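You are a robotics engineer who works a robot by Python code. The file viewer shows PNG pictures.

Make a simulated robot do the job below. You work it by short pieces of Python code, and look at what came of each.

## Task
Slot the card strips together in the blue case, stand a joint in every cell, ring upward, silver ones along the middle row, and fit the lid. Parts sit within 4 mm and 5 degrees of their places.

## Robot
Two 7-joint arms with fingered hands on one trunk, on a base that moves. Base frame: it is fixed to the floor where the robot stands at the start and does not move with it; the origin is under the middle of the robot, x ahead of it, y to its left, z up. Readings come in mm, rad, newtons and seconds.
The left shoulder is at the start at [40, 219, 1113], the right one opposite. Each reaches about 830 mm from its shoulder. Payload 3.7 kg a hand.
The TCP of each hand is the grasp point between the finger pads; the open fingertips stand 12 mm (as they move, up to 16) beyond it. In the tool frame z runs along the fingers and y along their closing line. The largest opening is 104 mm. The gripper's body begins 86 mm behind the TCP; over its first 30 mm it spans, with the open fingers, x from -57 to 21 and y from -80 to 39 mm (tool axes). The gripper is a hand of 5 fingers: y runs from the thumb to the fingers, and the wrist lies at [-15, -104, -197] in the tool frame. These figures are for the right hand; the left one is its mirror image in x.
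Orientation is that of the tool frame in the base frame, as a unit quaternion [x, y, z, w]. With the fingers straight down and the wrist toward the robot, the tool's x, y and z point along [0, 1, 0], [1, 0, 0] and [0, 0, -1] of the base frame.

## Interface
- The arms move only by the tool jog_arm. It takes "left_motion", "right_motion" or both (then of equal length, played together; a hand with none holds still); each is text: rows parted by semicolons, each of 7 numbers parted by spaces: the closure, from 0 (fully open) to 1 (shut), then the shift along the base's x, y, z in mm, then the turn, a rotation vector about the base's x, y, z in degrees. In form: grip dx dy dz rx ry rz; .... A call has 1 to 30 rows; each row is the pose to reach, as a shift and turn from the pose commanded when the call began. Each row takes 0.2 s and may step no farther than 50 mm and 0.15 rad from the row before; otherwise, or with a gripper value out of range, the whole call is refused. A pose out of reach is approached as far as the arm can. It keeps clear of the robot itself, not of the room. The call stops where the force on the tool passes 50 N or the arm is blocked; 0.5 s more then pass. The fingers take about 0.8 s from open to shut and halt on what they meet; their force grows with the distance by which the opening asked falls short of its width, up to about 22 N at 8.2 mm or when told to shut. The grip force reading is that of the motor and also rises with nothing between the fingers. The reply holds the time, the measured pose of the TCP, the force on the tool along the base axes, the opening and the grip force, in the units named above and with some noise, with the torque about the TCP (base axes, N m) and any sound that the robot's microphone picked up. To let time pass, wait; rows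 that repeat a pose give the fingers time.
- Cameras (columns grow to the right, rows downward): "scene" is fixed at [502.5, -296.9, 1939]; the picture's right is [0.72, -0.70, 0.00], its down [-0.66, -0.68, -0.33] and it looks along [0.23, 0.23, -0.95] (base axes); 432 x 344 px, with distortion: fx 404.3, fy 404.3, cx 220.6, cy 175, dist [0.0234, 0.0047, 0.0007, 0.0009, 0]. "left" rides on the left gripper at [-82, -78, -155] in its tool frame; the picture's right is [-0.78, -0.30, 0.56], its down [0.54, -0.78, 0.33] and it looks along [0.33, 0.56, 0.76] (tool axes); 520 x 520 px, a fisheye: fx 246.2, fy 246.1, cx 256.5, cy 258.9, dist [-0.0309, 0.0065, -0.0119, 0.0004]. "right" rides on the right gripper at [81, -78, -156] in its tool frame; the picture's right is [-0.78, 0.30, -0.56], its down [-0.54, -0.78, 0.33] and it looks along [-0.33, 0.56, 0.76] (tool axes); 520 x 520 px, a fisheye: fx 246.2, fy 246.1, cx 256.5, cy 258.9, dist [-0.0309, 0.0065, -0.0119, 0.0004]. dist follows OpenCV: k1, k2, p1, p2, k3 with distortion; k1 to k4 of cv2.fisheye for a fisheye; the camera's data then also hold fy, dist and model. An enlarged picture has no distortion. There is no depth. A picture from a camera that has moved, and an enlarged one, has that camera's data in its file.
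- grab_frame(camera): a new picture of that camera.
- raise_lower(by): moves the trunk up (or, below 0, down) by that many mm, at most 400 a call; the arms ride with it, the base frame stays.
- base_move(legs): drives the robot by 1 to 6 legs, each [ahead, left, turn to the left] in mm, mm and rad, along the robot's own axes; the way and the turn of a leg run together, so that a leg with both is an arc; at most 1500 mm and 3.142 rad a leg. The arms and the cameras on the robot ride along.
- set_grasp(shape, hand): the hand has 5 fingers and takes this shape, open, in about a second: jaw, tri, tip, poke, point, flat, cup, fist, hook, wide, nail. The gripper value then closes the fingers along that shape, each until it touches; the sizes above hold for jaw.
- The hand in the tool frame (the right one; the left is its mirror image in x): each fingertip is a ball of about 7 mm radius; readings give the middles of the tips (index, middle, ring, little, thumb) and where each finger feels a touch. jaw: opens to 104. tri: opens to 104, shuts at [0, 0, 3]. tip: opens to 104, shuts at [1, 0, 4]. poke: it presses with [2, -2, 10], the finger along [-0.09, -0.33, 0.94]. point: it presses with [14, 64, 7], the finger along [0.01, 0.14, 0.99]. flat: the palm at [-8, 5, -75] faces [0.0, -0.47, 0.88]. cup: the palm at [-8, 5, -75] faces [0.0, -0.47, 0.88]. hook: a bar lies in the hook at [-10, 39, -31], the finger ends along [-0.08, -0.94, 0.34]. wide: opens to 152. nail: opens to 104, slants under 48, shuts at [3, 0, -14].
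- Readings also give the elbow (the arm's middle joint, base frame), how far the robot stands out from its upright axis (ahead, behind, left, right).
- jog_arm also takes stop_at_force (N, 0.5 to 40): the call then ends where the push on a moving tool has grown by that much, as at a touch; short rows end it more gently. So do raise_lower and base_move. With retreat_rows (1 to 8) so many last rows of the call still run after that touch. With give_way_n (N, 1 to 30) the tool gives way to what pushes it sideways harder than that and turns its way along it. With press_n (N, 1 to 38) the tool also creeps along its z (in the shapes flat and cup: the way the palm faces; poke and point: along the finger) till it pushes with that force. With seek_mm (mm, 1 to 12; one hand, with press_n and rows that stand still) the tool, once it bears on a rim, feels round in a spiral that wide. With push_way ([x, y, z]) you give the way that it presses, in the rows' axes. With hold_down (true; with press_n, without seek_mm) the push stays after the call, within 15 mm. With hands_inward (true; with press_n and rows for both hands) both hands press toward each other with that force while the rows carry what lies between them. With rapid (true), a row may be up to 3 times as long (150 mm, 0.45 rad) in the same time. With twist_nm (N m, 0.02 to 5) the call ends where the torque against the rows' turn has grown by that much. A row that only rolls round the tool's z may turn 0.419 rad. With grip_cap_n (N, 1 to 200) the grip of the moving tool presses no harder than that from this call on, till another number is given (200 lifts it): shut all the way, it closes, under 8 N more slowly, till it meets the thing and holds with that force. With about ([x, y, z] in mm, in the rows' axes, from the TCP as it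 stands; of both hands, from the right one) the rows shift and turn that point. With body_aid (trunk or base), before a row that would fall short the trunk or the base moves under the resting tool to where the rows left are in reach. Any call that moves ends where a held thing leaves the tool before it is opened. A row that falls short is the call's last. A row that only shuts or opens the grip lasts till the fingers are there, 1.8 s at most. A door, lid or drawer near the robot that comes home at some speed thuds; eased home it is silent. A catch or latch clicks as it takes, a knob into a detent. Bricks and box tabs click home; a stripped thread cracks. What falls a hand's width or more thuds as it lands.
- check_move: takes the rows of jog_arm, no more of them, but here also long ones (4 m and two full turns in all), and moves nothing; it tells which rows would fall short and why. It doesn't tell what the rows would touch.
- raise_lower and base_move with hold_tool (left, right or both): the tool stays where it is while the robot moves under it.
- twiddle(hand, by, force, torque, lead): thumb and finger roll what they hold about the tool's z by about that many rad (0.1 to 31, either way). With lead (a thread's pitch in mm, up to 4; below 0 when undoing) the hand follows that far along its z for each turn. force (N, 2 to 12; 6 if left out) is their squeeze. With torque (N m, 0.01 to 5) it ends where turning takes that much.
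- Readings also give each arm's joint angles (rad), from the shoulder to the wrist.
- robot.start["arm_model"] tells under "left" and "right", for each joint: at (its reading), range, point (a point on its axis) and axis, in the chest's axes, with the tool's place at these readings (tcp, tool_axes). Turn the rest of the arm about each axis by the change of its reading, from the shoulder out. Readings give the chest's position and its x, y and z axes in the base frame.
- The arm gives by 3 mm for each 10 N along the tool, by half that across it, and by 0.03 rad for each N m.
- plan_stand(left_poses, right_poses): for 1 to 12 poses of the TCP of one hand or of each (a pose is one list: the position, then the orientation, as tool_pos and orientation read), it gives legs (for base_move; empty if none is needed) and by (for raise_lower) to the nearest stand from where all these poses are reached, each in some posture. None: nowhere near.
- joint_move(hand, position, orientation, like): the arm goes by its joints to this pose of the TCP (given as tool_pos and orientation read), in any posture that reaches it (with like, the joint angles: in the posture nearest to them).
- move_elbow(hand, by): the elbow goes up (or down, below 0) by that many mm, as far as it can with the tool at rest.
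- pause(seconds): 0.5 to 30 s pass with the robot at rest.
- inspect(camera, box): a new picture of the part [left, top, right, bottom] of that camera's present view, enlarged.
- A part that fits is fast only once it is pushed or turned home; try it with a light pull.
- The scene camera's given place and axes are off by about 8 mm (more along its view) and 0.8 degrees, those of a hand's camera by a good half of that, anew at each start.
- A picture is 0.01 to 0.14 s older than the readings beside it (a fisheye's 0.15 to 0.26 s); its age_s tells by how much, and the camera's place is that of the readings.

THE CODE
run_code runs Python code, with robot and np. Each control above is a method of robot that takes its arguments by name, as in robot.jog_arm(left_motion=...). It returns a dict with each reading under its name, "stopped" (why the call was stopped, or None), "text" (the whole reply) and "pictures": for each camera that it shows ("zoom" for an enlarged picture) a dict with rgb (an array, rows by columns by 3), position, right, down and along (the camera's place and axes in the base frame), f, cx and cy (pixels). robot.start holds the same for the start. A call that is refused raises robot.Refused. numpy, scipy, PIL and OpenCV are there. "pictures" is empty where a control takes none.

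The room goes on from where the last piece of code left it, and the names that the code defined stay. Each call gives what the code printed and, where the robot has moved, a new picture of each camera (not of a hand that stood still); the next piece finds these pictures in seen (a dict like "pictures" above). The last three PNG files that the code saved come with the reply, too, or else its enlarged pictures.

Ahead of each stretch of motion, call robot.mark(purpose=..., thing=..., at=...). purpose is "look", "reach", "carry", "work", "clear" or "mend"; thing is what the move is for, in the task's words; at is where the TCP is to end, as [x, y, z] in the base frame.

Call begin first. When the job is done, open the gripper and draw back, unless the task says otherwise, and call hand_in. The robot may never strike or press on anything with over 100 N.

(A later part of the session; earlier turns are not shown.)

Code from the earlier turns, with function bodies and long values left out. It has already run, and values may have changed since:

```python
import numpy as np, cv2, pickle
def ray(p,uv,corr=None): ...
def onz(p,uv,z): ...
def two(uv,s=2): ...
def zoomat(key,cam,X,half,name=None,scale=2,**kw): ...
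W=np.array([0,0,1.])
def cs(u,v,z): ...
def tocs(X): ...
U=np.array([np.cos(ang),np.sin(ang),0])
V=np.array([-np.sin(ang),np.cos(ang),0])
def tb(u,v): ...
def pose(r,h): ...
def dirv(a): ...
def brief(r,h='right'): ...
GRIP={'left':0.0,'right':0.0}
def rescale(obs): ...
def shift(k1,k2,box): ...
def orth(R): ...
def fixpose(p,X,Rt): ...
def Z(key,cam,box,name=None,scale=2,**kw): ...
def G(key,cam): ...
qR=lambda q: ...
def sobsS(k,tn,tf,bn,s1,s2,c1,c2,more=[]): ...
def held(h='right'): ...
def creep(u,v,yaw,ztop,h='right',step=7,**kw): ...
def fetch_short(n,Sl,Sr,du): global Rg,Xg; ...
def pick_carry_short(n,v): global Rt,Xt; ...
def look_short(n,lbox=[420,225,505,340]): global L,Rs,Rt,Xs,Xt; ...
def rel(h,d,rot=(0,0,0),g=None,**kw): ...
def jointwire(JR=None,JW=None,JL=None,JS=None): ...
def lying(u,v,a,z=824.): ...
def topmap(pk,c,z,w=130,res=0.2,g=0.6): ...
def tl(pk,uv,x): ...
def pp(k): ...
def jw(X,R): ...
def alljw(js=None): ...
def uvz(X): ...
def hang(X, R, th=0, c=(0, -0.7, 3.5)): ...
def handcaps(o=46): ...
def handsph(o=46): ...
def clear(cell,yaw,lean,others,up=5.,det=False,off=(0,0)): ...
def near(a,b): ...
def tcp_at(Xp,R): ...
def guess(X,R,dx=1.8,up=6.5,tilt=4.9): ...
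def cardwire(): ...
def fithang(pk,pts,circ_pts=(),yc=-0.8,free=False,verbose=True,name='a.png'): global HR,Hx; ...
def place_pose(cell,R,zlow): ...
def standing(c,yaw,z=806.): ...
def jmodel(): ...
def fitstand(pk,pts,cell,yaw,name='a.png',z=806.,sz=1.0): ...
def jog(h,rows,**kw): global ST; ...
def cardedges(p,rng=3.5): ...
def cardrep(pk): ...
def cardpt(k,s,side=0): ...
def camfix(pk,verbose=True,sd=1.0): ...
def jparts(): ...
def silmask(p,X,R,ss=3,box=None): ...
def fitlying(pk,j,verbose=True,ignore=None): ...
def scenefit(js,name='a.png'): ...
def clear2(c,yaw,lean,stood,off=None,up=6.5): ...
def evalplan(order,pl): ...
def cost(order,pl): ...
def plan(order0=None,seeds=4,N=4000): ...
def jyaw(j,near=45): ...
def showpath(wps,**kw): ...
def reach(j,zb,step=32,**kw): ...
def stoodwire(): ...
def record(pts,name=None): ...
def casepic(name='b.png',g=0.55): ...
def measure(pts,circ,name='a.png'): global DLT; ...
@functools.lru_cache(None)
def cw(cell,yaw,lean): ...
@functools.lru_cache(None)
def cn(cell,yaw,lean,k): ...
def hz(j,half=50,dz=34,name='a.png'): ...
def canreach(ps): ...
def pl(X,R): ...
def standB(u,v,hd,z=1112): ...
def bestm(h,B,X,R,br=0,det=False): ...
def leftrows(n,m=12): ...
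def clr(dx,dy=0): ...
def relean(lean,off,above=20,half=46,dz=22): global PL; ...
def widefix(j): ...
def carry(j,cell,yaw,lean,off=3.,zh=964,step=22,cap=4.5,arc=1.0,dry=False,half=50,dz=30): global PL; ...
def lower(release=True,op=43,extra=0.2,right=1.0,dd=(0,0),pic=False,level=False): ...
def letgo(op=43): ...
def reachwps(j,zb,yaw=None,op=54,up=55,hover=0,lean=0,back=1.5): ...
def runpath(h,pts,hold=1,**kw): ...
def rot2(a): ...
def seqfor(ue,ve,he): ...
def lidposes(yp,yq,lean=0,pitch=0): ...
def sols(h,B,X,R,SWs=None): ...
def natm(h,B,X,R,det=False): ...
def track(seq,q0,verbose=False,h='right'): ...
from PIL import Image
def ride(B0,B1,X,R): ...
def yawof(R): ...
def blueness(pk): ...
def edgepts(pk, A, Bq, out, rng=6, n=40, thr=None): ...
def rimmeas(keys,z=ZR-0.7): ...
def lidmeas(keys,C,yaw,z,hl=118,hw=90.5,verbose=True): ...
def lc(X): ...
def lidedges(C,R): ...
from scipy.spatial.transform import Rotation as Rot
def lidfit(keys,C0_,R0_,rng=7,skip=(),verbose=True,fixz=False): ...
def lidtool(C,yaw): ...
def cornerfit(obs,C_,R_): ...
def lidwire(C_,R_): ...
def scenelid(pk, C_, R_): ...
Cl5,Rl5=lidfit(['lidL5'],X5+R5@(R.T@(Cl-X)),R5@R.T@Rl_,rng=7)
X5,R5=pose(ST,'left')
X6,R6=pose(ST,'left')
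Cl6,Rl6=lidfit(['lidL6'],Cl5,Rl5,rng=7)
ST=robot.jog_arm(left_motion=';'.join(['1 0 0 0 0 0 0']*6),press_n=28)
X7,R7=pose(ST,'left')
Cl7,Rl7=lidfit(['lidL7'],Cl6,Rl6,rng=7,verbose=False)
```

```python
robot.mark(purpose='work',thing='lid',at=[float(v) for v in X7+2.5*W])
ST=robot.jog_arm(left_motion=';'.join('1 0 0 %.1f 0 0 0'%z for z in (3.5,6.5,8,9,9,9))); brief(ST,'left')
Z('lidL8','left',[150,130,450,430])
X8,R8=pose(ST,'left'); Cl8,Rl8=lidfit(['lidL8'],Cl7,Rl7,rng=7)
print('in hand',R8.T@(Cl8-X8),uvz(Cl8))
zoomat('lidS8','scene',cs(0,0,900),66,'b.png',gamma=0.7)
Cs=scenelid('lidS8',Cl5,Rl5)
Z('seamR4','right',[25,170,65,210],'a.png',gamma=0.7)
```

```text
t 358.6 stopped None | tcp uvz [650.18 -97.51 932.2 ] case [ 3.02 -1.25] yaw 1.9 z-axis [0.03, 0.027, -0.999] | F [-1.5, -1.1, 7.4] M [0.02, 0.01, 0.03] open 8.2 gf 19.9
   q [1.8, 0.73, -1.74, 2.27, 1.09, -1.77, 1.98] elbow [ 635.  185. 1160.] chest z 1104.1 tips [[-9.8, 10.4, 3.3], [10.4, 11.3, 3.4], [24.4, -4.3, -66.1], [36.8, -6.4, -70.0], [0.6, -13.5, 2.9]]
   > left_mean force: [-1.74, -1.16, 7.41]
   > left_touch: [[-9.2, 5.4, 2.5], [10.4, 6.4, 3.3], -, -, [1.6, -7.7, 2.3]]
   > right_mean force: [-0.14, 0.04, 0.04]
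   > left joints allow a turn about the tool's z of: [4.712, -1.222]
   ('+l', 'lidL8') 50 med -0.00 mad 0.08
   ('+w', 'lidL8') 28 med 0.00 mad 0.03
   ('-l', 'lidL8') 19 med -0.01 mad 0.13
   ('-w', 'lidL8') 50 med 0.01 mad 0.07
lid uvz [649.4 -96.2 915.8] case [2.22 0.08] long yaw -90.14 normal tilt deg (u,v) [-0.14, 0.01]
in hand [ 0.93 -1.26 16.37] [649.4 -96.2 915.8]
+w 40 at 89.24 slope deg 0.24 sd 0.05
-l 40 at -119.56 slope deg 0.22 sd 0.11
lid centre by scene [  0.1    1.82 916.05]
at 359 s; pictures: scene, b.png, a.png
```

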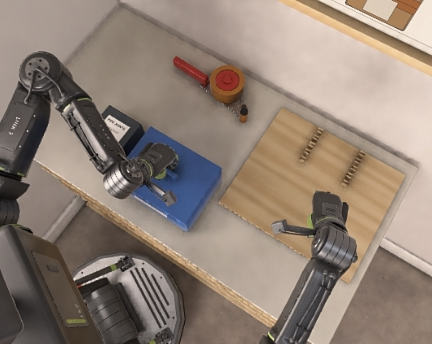

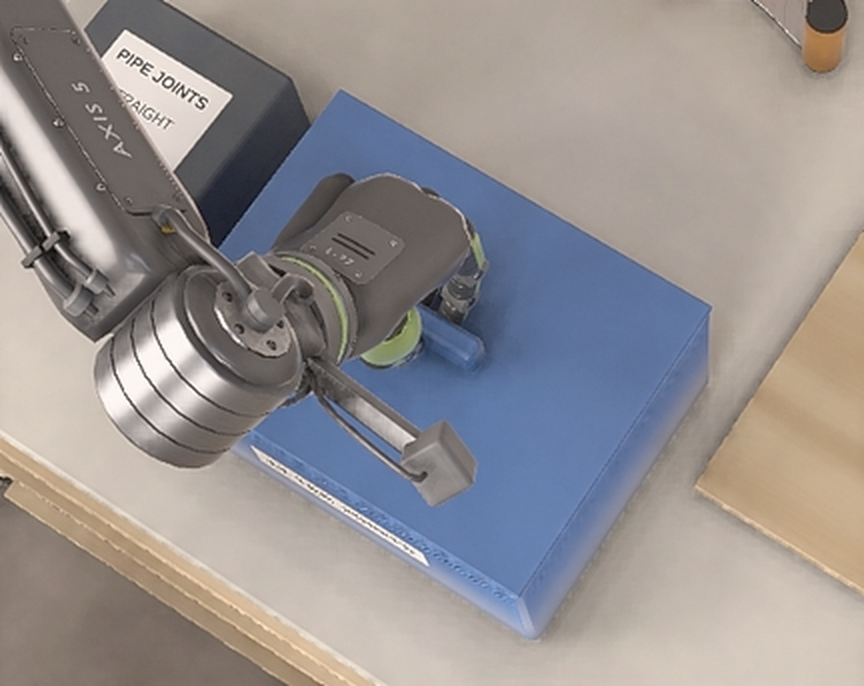

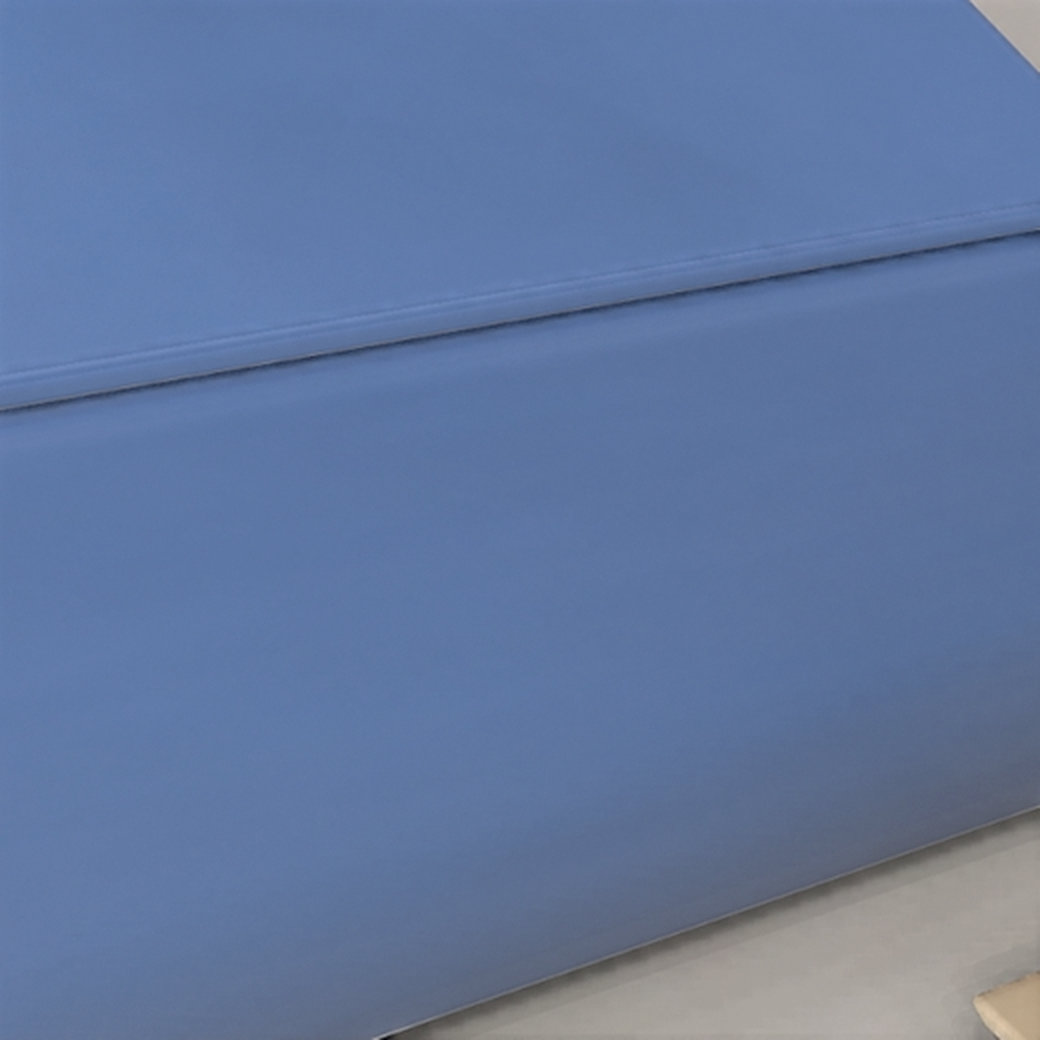

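```python
ST=robot.jog_arm(left_motion=';'.join('1 0 0 %.1f 0 0 0'%z for z in (3,6,8.5,8.5,8.5))); brief(ST,'left')
Z('lidL9','left',[150,130,450,430])
X9,R9=pose(ST,'left'); Cl9,Rl9=lidfit(['lidL9'],Cl8,Rl8,rng=7)
print('in hand',R9.T@(Cl9-X9),uvz(Cl9))
zoomat('lidS9','scene',cs(0,0,900),66,'b.png',gamma=0.7)
Cs=scenelid('lidS9',Cl5,Rl5)
Z('seamR5','right',[25,170,65,210],'a.png',gamma=0.7)
```

```text
t 359.7 stopped None | tcp uvz [648.65 -97.02 935.9 ] case [ 1.49 -0.77] yaw 1.8 z-axis [0.023, 0.029, -0.999] | F [0.4, -2.0, -1.5] M [-0.06, -0.01, -0.03] open 7.8 gf 20.4
   q [1.81, 0.73, -1.72, 2.27, 1.11, -1.77, 1.98] elbow [ 638.  187. 1160.] chest z 1104.4 tips [[-8.4, 10.0, 3.4], [9.7, 10.7, 4.2], [24.4, -4.3, -66.1], [36.8, -6.4, -70.0], [0.6, -13.5, 2.9]]
   > left_mean force: [0.96, -2.7, -1.99]
   > left_touch: [[-8.8, 6.4, 3.3], [9.7, 6.2, 3.7], -, -, [0.6, -7.1, 3.3]]
   > right_mean force: [0.48, -0.19, 0.27]
   > left joints allow a turn about the tool's z of: [4.538, -1.222]
   ('+l', 'lidL9') 50 med 0.03 mad 0.21
   ('+w', 'lidL9') 29 med 0.25 mad 0.31
   ('-l', 'lidL9') 24 med 0.00 mad 0.10
   ('-w', 'lidL9') 50 med 0.01 mad 0.08
lid uvz [648.1 -97.  918.5] case [ 0.91 -0.73] long yaw -90.29 normal tilt deg (u,v) [-0.77, 0.66]
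in hand [-0.43 -0.99 17.38] [648.1 -97.  918.5]
+w 40 at 90.22 slope deg 0.58 sd 0.05
-l 40 at -119.73 slope deg 0.38 sd 0.12
lid centre by scene [  1.08   1.99 916.05]
at 360 s; pictures: scene, left, b.png, a.png
```

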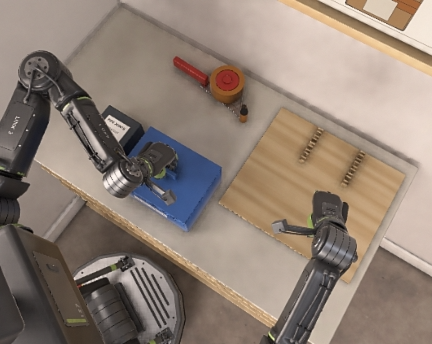

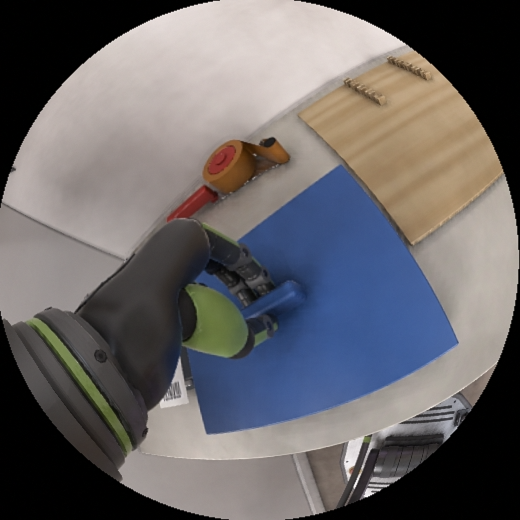

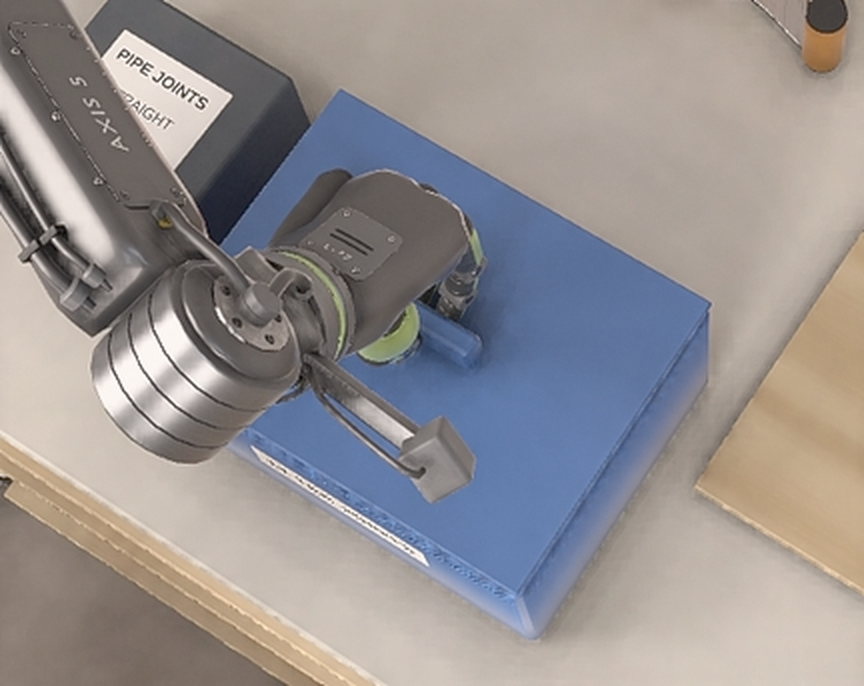

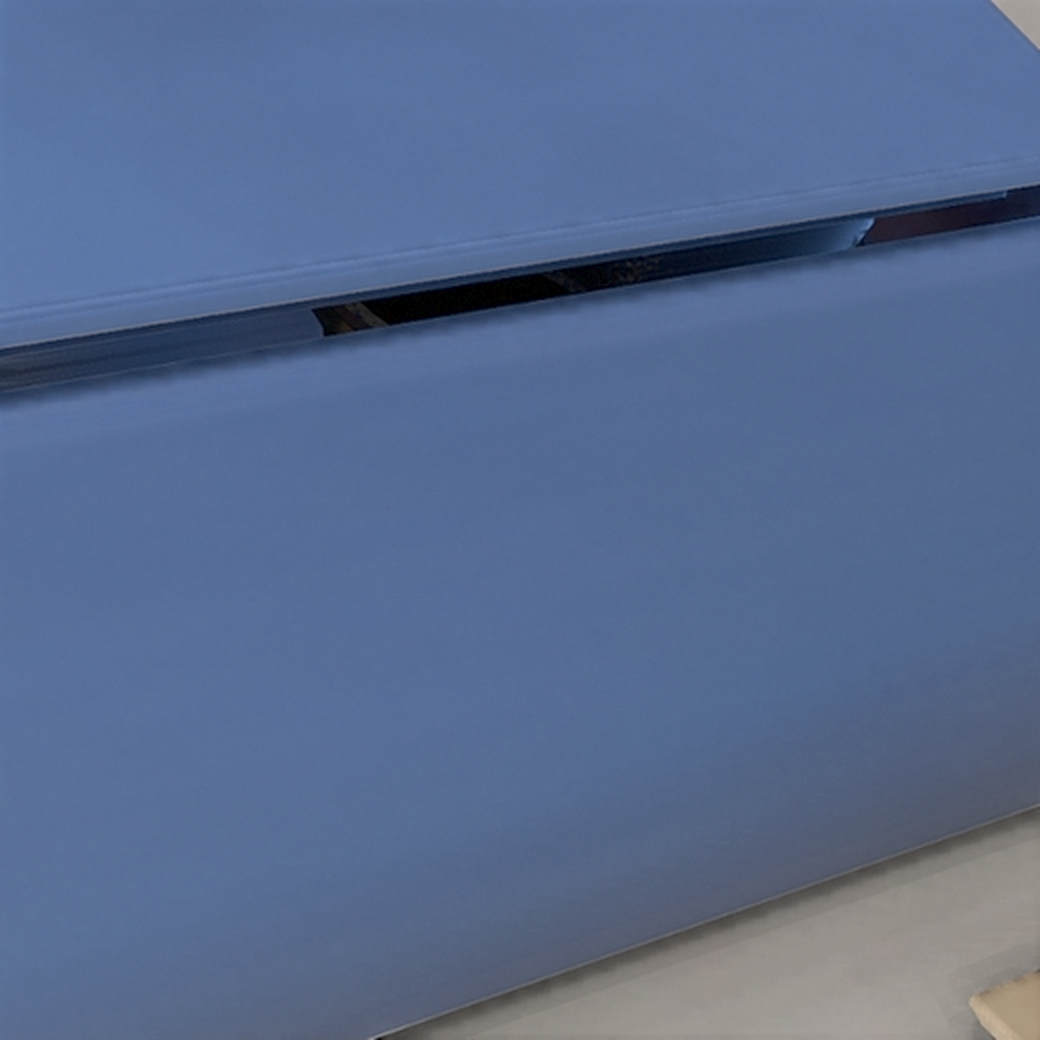

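```python
Z('seamR6','right',[52,168,76,192],'a.png',gamma=0.55)
pk='seamR5'
def onv(pk,uv,v):
    c,d=ray(pk,two(uv)); d=np.array(d).ravel(); t=((cs(0,v,0)-c)@V)/(d@V); return tocs(c+t*d)
print('plate top edge',onv(pk,(1000,162),-117),'plate lower edge',onv(pk,(1000,189),-117))
for d in (4,5,6,7,8): print(d,'plug corner',onv(pk,(1006,196),-117+d))
print('rim inner',onv(pk,(1000,223),-113))
```

```text
plate top edge [  78.26 -117.    921.44] plate lower edge [  77.47 -117.    917.81]
4 plug corner [  79.65 -113.    912.21]
5 plug corner [  80.11 -112.    911.08]
6 plug corner [  80.56 -111.    909.95]
7 plug corner [  81.02 -110.    908.83]
8 plug corner [  81.47 -109.    907.7 ]
rim inner [  78.24 -113.    908.53]
at 360 s; pictures: a.png
```

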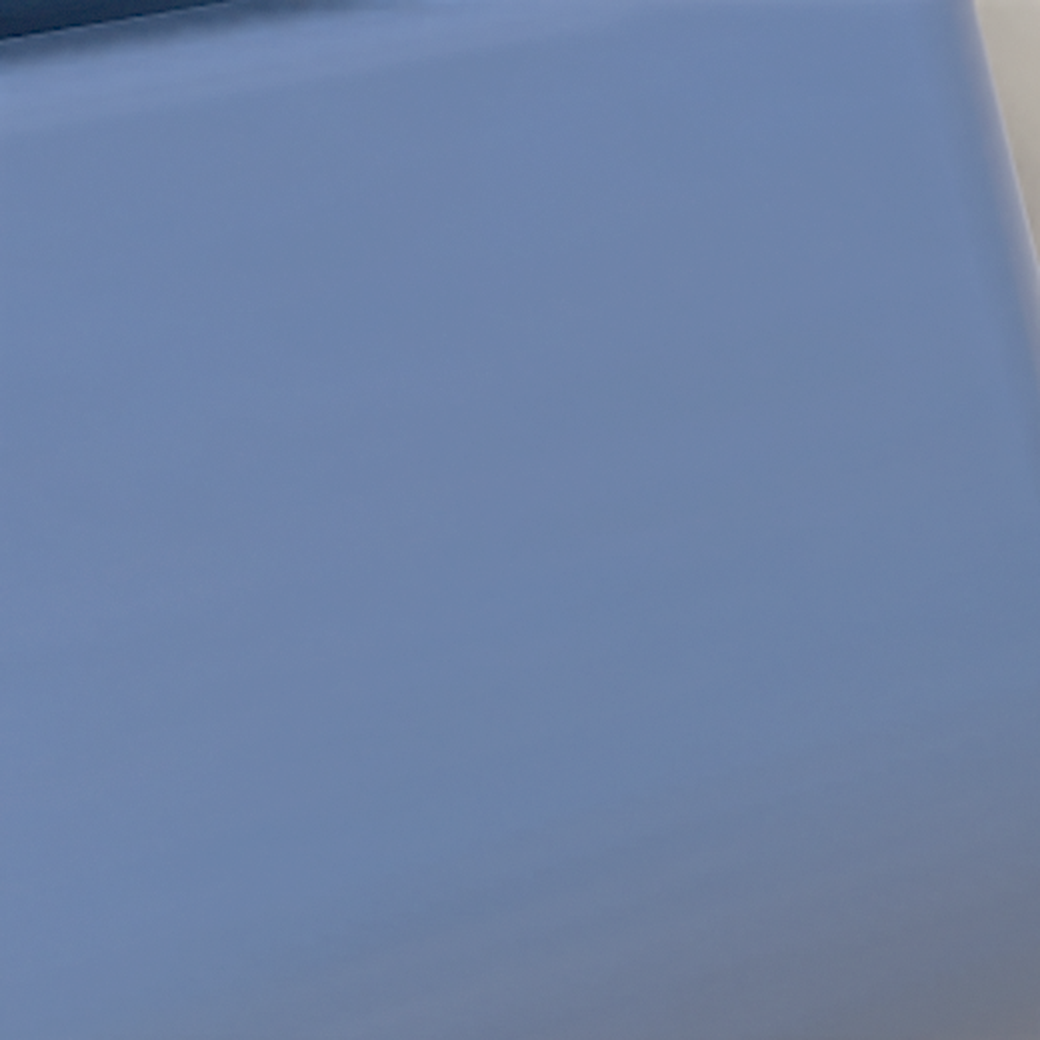

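```python
Z('seamR7','right',[54,154,78,178],'a.png',gamma=0.55)
```

```text
at 360 s; pictures: a.png
```

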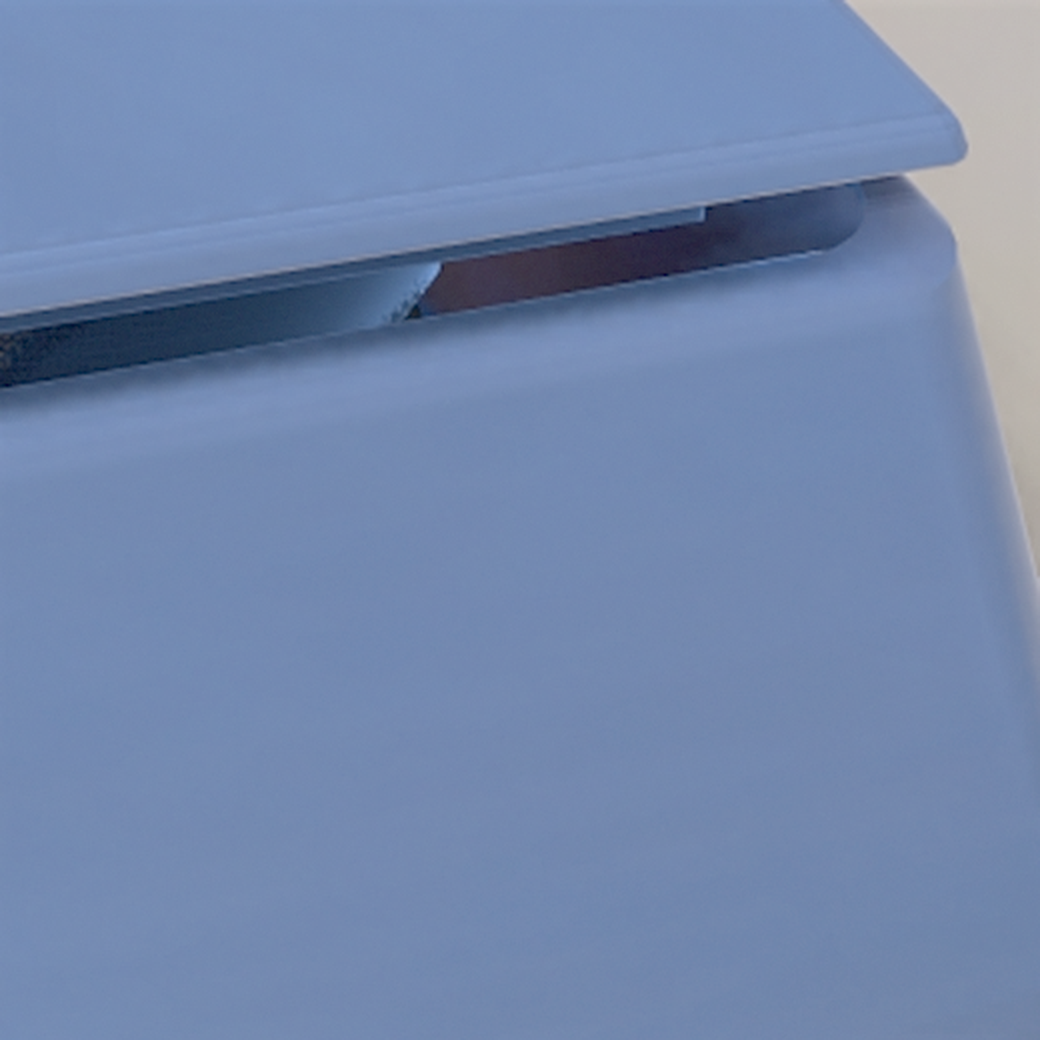

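```python
robot.mark(purpose='work',thing='lid',at=[float(v) for v in X9+16*W])
ST=robot.jog_arm(left_motion=';'.join('1 0 0 %.1f 0 0 0'%z for z in (5,11,16,16,16))); brief(ST,'left')
Z('lidL10','left',[150,130,450,430],'a.png')
X10,R10=pose(ST,'left'); Cl10,Rl10=lidfit(['lidL10'],X10+R10@(R9.T@(Cl9-X9)),R10@R9.T@Rl9,rng=8)
print('in hand',R10.T@(Cl10-X10))
zoomat('lidS10','scene',cs(0,0,900),66,'b.png',gamma=0.7,lines=lidwire(Cl10,Rl10))
Cs=scenelid('lidS10',Cl10,Rl10)
```

```text
t 361.0 stopped None | tcp uvz [648.51 -97.19 951.6 ] case [ 1.34 -0.94] yaw 2.0 z-axis [0.023, 0.029, -0.999] | F [0.0, 0.4, -1.1] M [0.0, 0.02, -0.02] open 7.5 gf 20.2
   q [1.84, 0.73, -1.69, 2.26, 1.16, -1.79, 1.96] elbow [ 636.  188. 1171.] chest z 1105.2 tips [[-8.4, 10.0, 3.4], [9.7, 10.7, 4.2], [24.4, -4.3, -66.1], [36.8, -6.4, -70.0], [0.6, -13.5, 2.9]]
   > left_mean force: [0.12, 0.03, -1.66]
   > left_touch: [[-9.4, 6.1, 2.5], [9.4, 6.4, 3.3], -, -, [0.6, -8.0, 2.9]]
   > right_mean force: [-0.05, -0.19, 0.04]
   > left joints allow a turn about the tool's z of: [4.538, -1.222]
   ('+l', 'lidL10') 50 med 0.17 mad 0.27
   ('+w', 'lidL10') 28 med -0.02 mad 0.07
   ('-l', 'lidL10') 28 med -0.01 mad 0.06
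   ('-w', 'lidL10') 50 med 0.00 mad 0.11
lid uvz [647.9 -96.4 934.3] case [ 0.74 -0.19] long yaw -89.53 normal tilt deg (u,v) [0.65, 0.62]
in hand [ 0.28 -0.99 17.32]
+w 40 at 90.52 slope deg 0.24 sd 0.04
-l 35 at -120.91 slope deg 0.44 sd 0.09
lid centre by scene [  0.44   2.71 934.24]
at 361 s; pictures: scene, left, a.png, b.png
```

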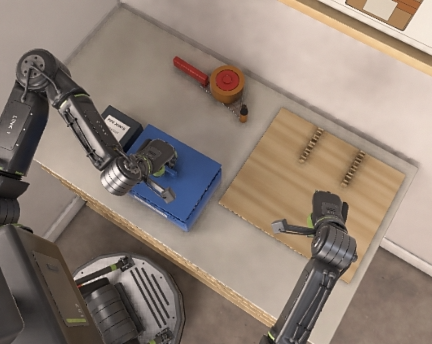

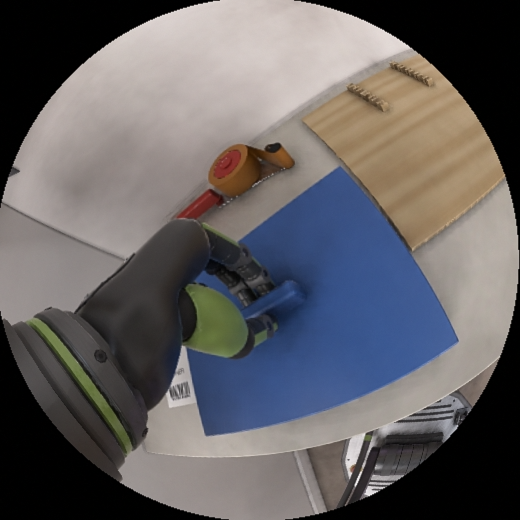

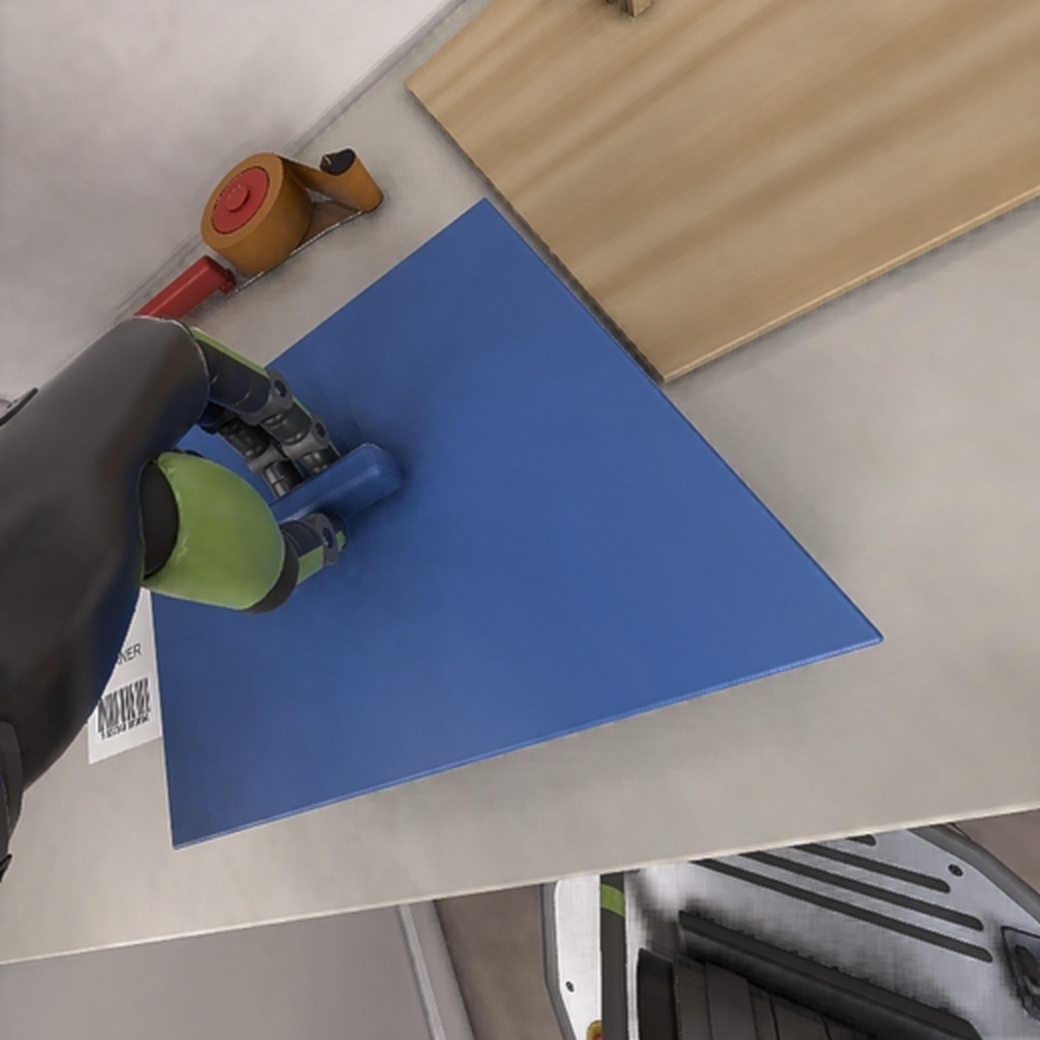

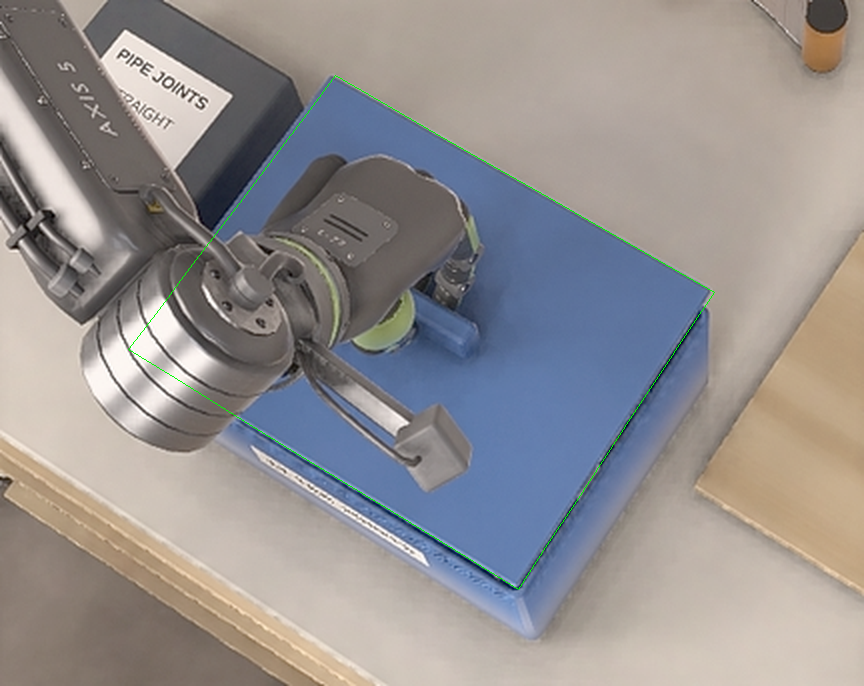

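```python
Rt=np.c_[dirv(-90.22),dirv(-0.22),W]; rv=Rot.from_matrix(Rt@Rl10.T).as_rotvec(); print(np.degrees(rv))
rows=[]
for f,dz in [(0.6,-2.5),(1,-6),(1,-9.5),(1,-13),(1,-16),(1,-18.5),(1,-20.5),(1,-22.5)]:
    Rr=Rot.from_rotvec(rv*f).as_matrix(); Cn=Cl10+f*(-0.2*U-1.1*V)+dz*W; Xn=Cn+Rr@(X10-Cl10)
    rows.append([1.0,*(Xn-X10),*np.degrees(rv*f)])
robot.mark(purpose='work',thing='lid',at=[float(v) for v in Xn+2*W])
ST=robot.jog_arm(left_motion=';'.join(' '.join('%.3f'%v for v in r) for r in rows),stop_at_force=4); brief(ST,'left')
Z('lidL11','left',[150,130,450,430])
X11,R11=pose(ST,'left'); Cl11,Rl11=lidfit(['lidL11'],X11+R11@(R10.T@(Cl10-X10)),R11@R10.T@Rl10,rng=7)
zoomat('lidS11','scene',cs(0,0,900),66)
Cs=scenelid('lidS11',Cl5,Rl5)
if Cl11[2]<918 and np.hypot(Rl11[:,2]@U,Rl11[:,2]@V)<0.01:
    ST=robot.jog_arm(left_motion=';'.join(['1 0 0 0 0 0 0']*10),press_n=35); brief(ST,'left')
Z('lidL12','left',[150,130,450,430])
X12,R12=pose(ST,'left'); Cl12,Rl12=lidfit(['lidL12'],Cl11,Rl11,rng=7)
print('in hand',R12.T@(Cl12-X12))
zoomat('lidS12','scene',cs(0,0,900),66,'b.png',gamma=0.7)
Cs=scenelid('lidS12',Cl5,Rl5)
Z('seamR8','right',[54,154,78,178],'a.png',gamma=0.55)
```

```text
[ 0.75 -0.48 -0.69]
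t 363.4 stopped stopped in row 8 (left hand): the force on the tool changed by as much as was asked; the commanded pose now lies on the row's line, as far along as the tool got | tcp uvz [649.   -97.31 933.1 ] case [ 1.83 -1.06] yaw 0.7 z-axis [0.033, 0.042, -0.999] | F [0.8, -0.6, -1.7] M [-0.02, -0.04, -0.03] open 7.5 gf 20.2
   q [1.79, 0.72, -1.72, 2.28, 1.09, -1.78, 1.97] elbow [ 638.  183. 1159.] chest z 1105.2 tips [[-8.4, 10.0, 3.4], [9.7, 10.7, 4.2], [24.4, -4.3, -66.1], [36.8, -6.4, -70.0], [0.6, -13.5, 2.9]]
   > left_touch: [[-9.5, 5.9, 2.8], [10.6, 6.7, 3.4], -, -, [1.6, -8.2, 3.6]]
   > left joints allow a turn about the tool's z of: [4.712, -1.222]
   > stopped in row 8 (left hand): the force on the tool changed by as much as was asked; the commanded pose now lies on the row's line, as far along as the tool got
   ('+l', 'lidL11') 50 med 0.02 mad 0.06
   ('+w', 'lidL11') 28 med -0.01 mad 0.05
   ('-l', 'lidL11') 17 med -0.00 mad 0.09
   ('-w', 'lidL11') 50 med -0.01 mad 0.09
lid uvz [648.6 -96.1 915.9] case [1.42 0.12] long yaw -90.25 normal tilt deg (u,v) [-0.01, -0.2]
+w 40 at 88.61 slope deg 0.14 sd 0.05
-l 40 at -119.57 slope deg -0.16 sd 0.08
lid centre by scene [ -0.53   1.83 916.05]
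t 365.6 stopped None | tcp uvz [649.92 -99.81 927.8 ] case [ 2.76 -3.55] yaw 1.1 z-axis [0.046, 0.026, -0.999] | F [-4.6, 0.2, 32.2] M [-0.01, 0.27, 0.02] open 8.9 gf 20.1
   q [1.77, 0.73, -1.73, 2.27, 1.05, -1.77, 1.97] elbow [ 640.  182. 1152.] chest z 1104.2 tips [[-9.3, 10.3, 2.6], [9.6, 9.9, 3.0], [24.4, -4.3, -66.1], [36.8, -6.4, -70.0], [1.8, -12.7, 2.9]]
   > left_mean force: [-3.78, 0.88, 25.66]
   > left_touch: [[-8.2, 5.1, 3.3], [10.0, 5.5, 3.4], -, -, [1.3, -11.4, 5.1]]
   > right_mean force: [-0.1, -0.11, -0.08]
   > left joints allow a turn about the tool's z of: [4.712, -1.571]
   ('+l', 'lidL12') 50 med -0.00 mad 0.11
   ('+w', 'lidL12') 27 med 0.01 mad 0.05
   ('-l', 'lidL12') 18 med 0.01 mad 0.07
   ('-w', 'lidL12') 50 med -0.01 mad 0.11
lid uvz [649.1 -97.8 915. ] case [ 1.9  -1.56] long yaw -90.19 normal tilt deg (u,v) [-0.2, -0.08]
in hand [ 1.68 -1.41 12.84]
+w 40 at 89.01 slope deg 0.11 sd 0.06
-l 40 at -119.33 slope deg 0.26 sd 0.08
lid centre by scene [ -0.13   1.59 916.05]
at 366 s; pictures: scene, left, b.png, a.png
```

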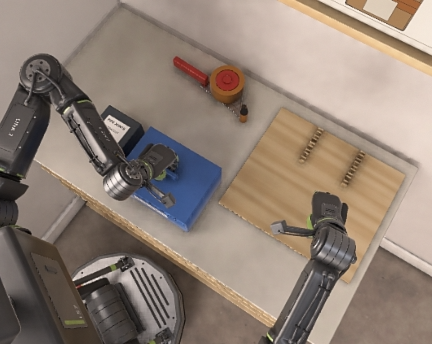

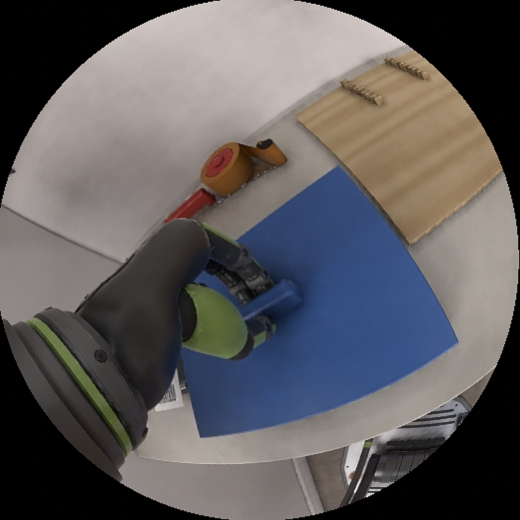

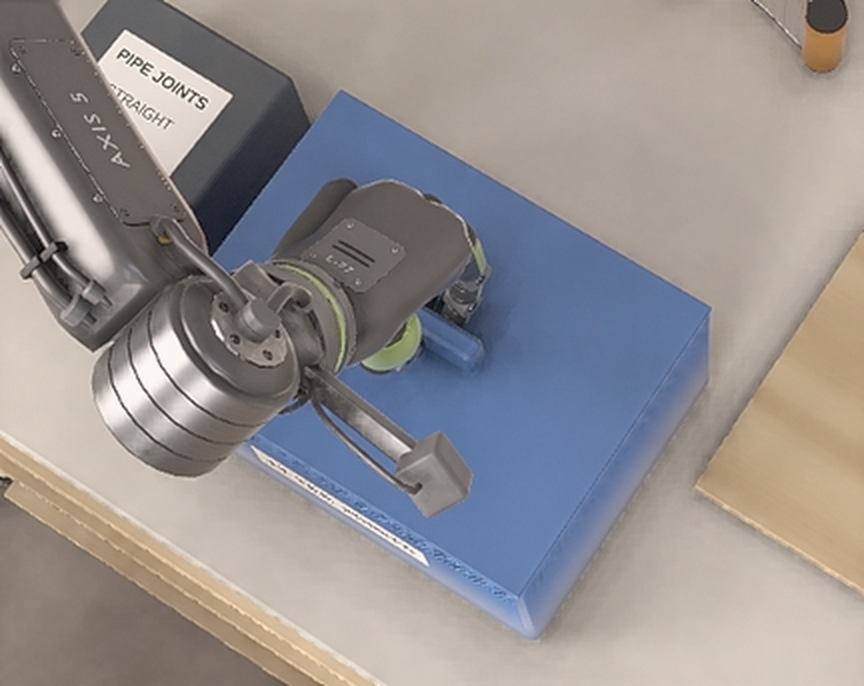

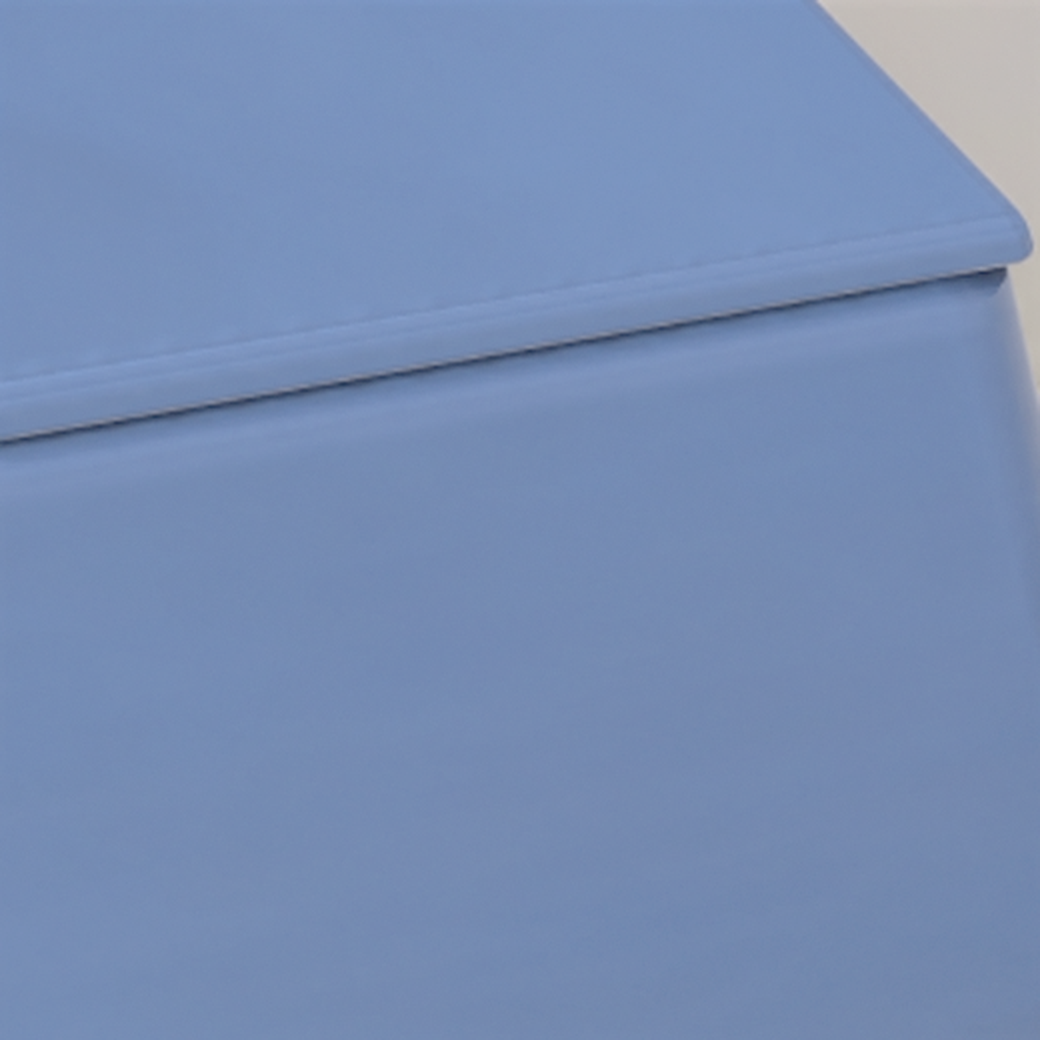

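```python
Xend=tb(665,-10)+1045*W
robot.mark(purpose='clear',thing='lid',at=[float(v) for v in Xend])
d=Xend-X12+18*W
rows=[[1,0,0,8,0,0,0],[1,0,0,14,0,0,0],[0.9,0,0,17,0,0,0],[0.75,0,0,19,0,0,0],[0.62,0,0,22,0,0,0],[0.52,0,0,36,0,0,0],[0.42,0,0,60,0,0,0]]
for f,z,g in [(0.12,86,0.3),(0.36,108,0.18),(0.65,124,0.08),(0.89,132,0),(1,d[2],0),(1,d[2],0),(1,d[2],0)]:
    rows.append([g,d[0]*f,d[1]*f,z,0,0,0])
txt=';'.join(' '.join('%.3f'%v for v in r) for r in rows)
c=robot.check_move(left_motion=txt); print(c['text'],d)
assert 'every row is in reach' in c['text']
ST=robot.jog_arm(left_motion=txt); GRIP['left']=0; brief(ST,'left')
zoomat('lidS13','scene',cs(0,0,900),66,'b.png',gamma=0.7)
Cs=scenelid('lidS13',Cl5,Rl5)
Z('lidL13','left',[270,190,490,410],'a.png')
Cl13,Rl13=lidfit(['lidL13'],Cl12,Rl12,rng=8)
```

```text
every row is in reach
left fingertips at the last pose, as now bent (base frame): [[659.0, 147.0, 1043.0], [654.0, 165.0, 1044.0], [635.0, 173.0, 1113.0], [630.0, 184.0, 1117.0], [634.0, 152.0, 1043.0]] [ -6.89  90.81 135.2 ]
t 368.6 stopped None | tcp uvz [ 665.44   -6.51 1045.4 ] case [18.28 89.75] yaw 0.9 z-axis [0.034, 0.037, -0.999] | F [-0.1, -0.1, 0.3] M [-0.01, 0.02, -0.01] open 99.0 gf 0.0
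   q [2.13, 1.05, -1.64, 2.31, 1.37, -1.81, 1.61] elbow [ 581.  290. 1197.] chest z 1105.2 tips [[-9.2, 57.2, 2.4], [8.5, 59.3, 4.5], [25.1, -7.4, -54.2], [36.4, -8.6, -62.0], [0.7, -59.5, 1.0]]
   > left_mean force: [-0.51, 0.57, 0.11]
   > right_mean force: [0.26, -0.16, -0.13]
   > left joints allow a turn about the tool's z of: [4.189, -1.745]
+w 40 at 89.58 slope deg 0.12 sd 0.05
-l 40 at -119.54 slope deg 0.73 sd 0.13
lid centre by scene [  0.44   1.81 916.05]
   ('+l', 'lidL13') 50 med 0.02 mad 0.06
   ('+w', 'lidL13') 50 med 0.05 mad 0.08
   ('-l', 'lidL13') 27 med -0.02 mad 0.10
   ('-w', 'lidL13') 50 med -0.02 mad 0.03
lid uvz [649.6 -96.5 916.5] case [ 2.46 -0.19] long yaw -90.01 normal tilt deg (u,v) [-0.45, -0.24]
at 369 s; pictures: scene, left, b.png, a.png
```

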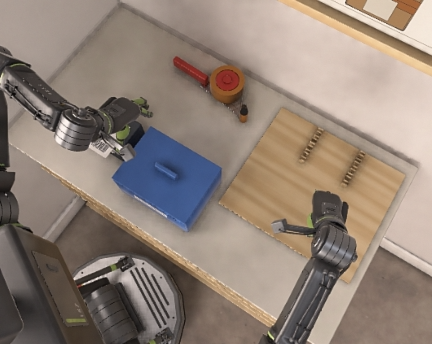

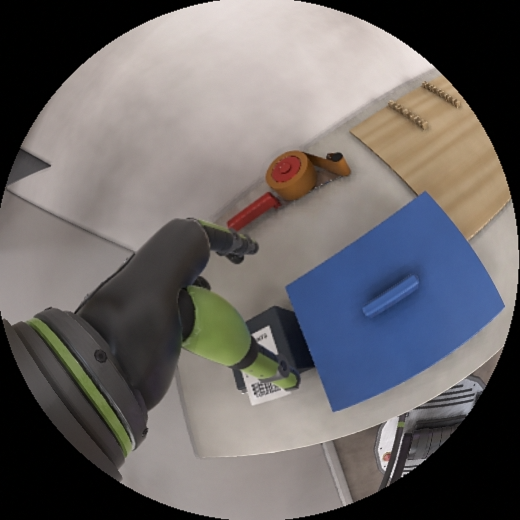

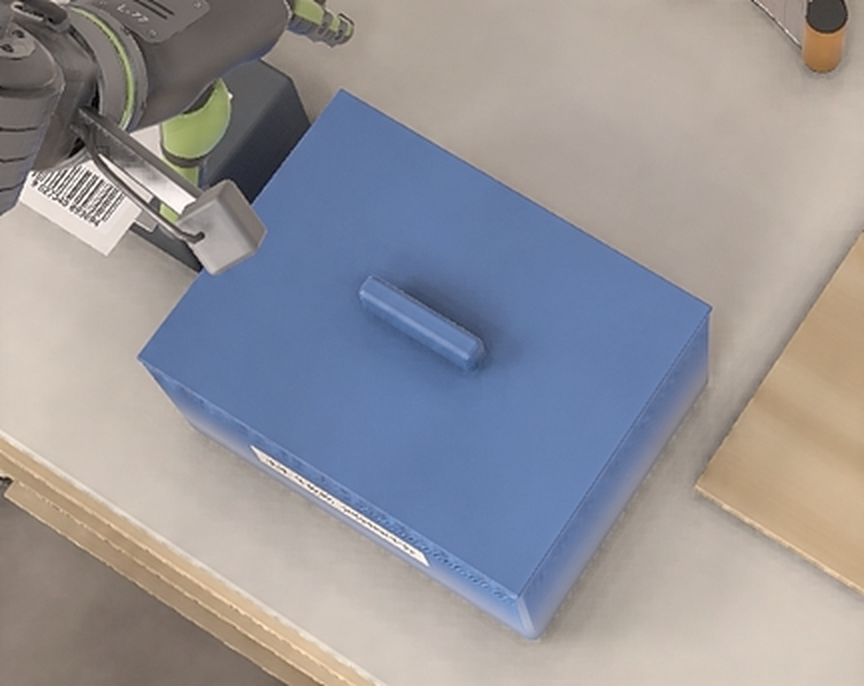

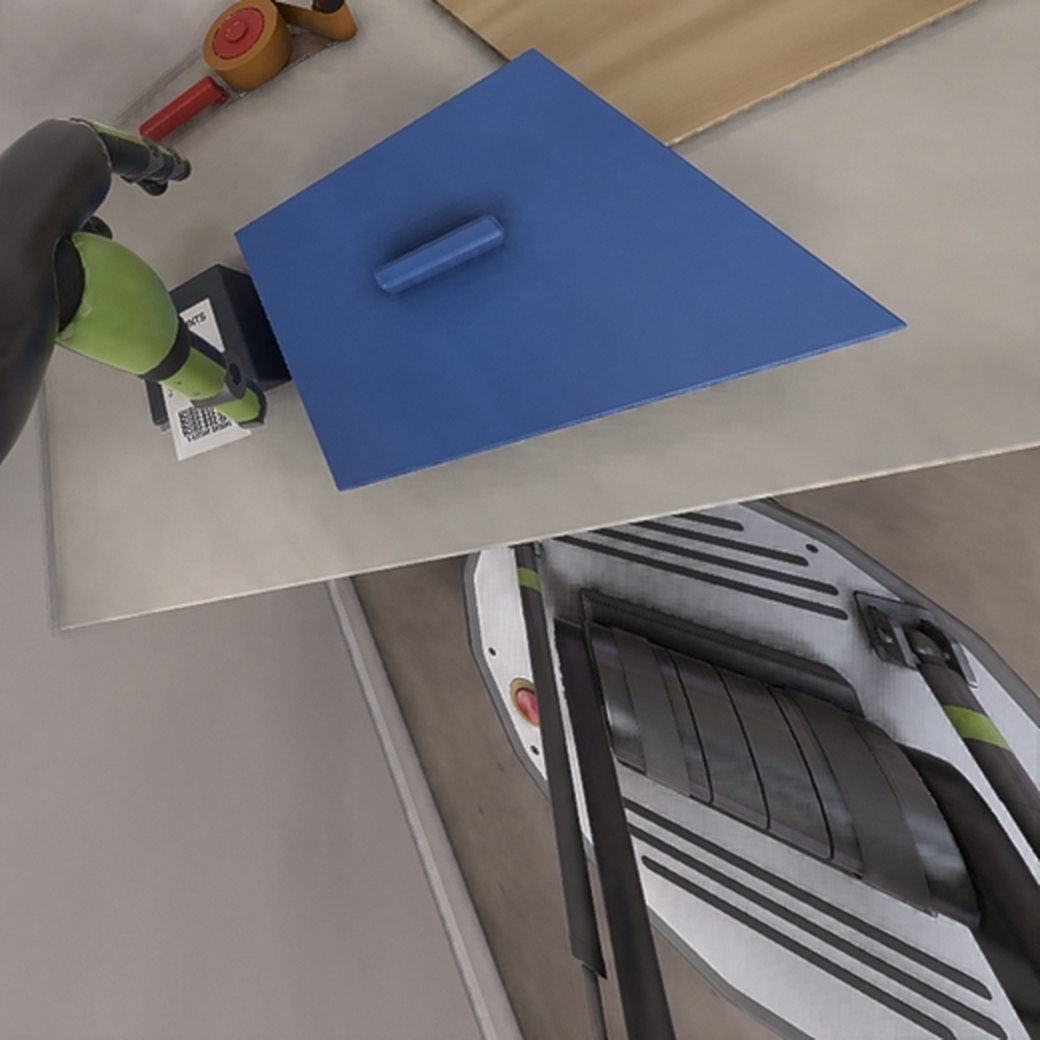

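```python
Z('seamR9','right',[0,140,90,230],'a.png',gamma=0.7)
a0=robot.start['pictures']['scene']['rgb']; a1=robot.grab_frame(camera='scene')['pictures']['scene']['rgb']
o=Image.new('RGB',(1728,688)); o.paste(Image.fromarray(a0.astype(np.uint8)).resize((864,688),Image.LANCZOS),(0,0)); o.paste(Image.fromarray(a1.astype(np.uint8)).resize((864,688),Image.LANCZOS),(864,0)); o.save('b.png')
print([np.round(tocs(onz('lidS13',two(uv),916))[:2],1).tolist() for uv in [(342,89),(712,307),(516,599),(138,357)]])
print(ST['left_opening'],ST['right_opening'],uvz(pose(ST,'left')[0]),uvz(pose(ST,'right')[0]))
```

```text
[[91.2, 117.9], [90.9, -117.2], [-91.0, -116.7], [-89.1, 118.5]]
99.0 69.6 [ 665.4   -6.5 1045.4] [ 721.6 -476.4 1001.1]
at 369 s; pictures: a.png, b.png
```

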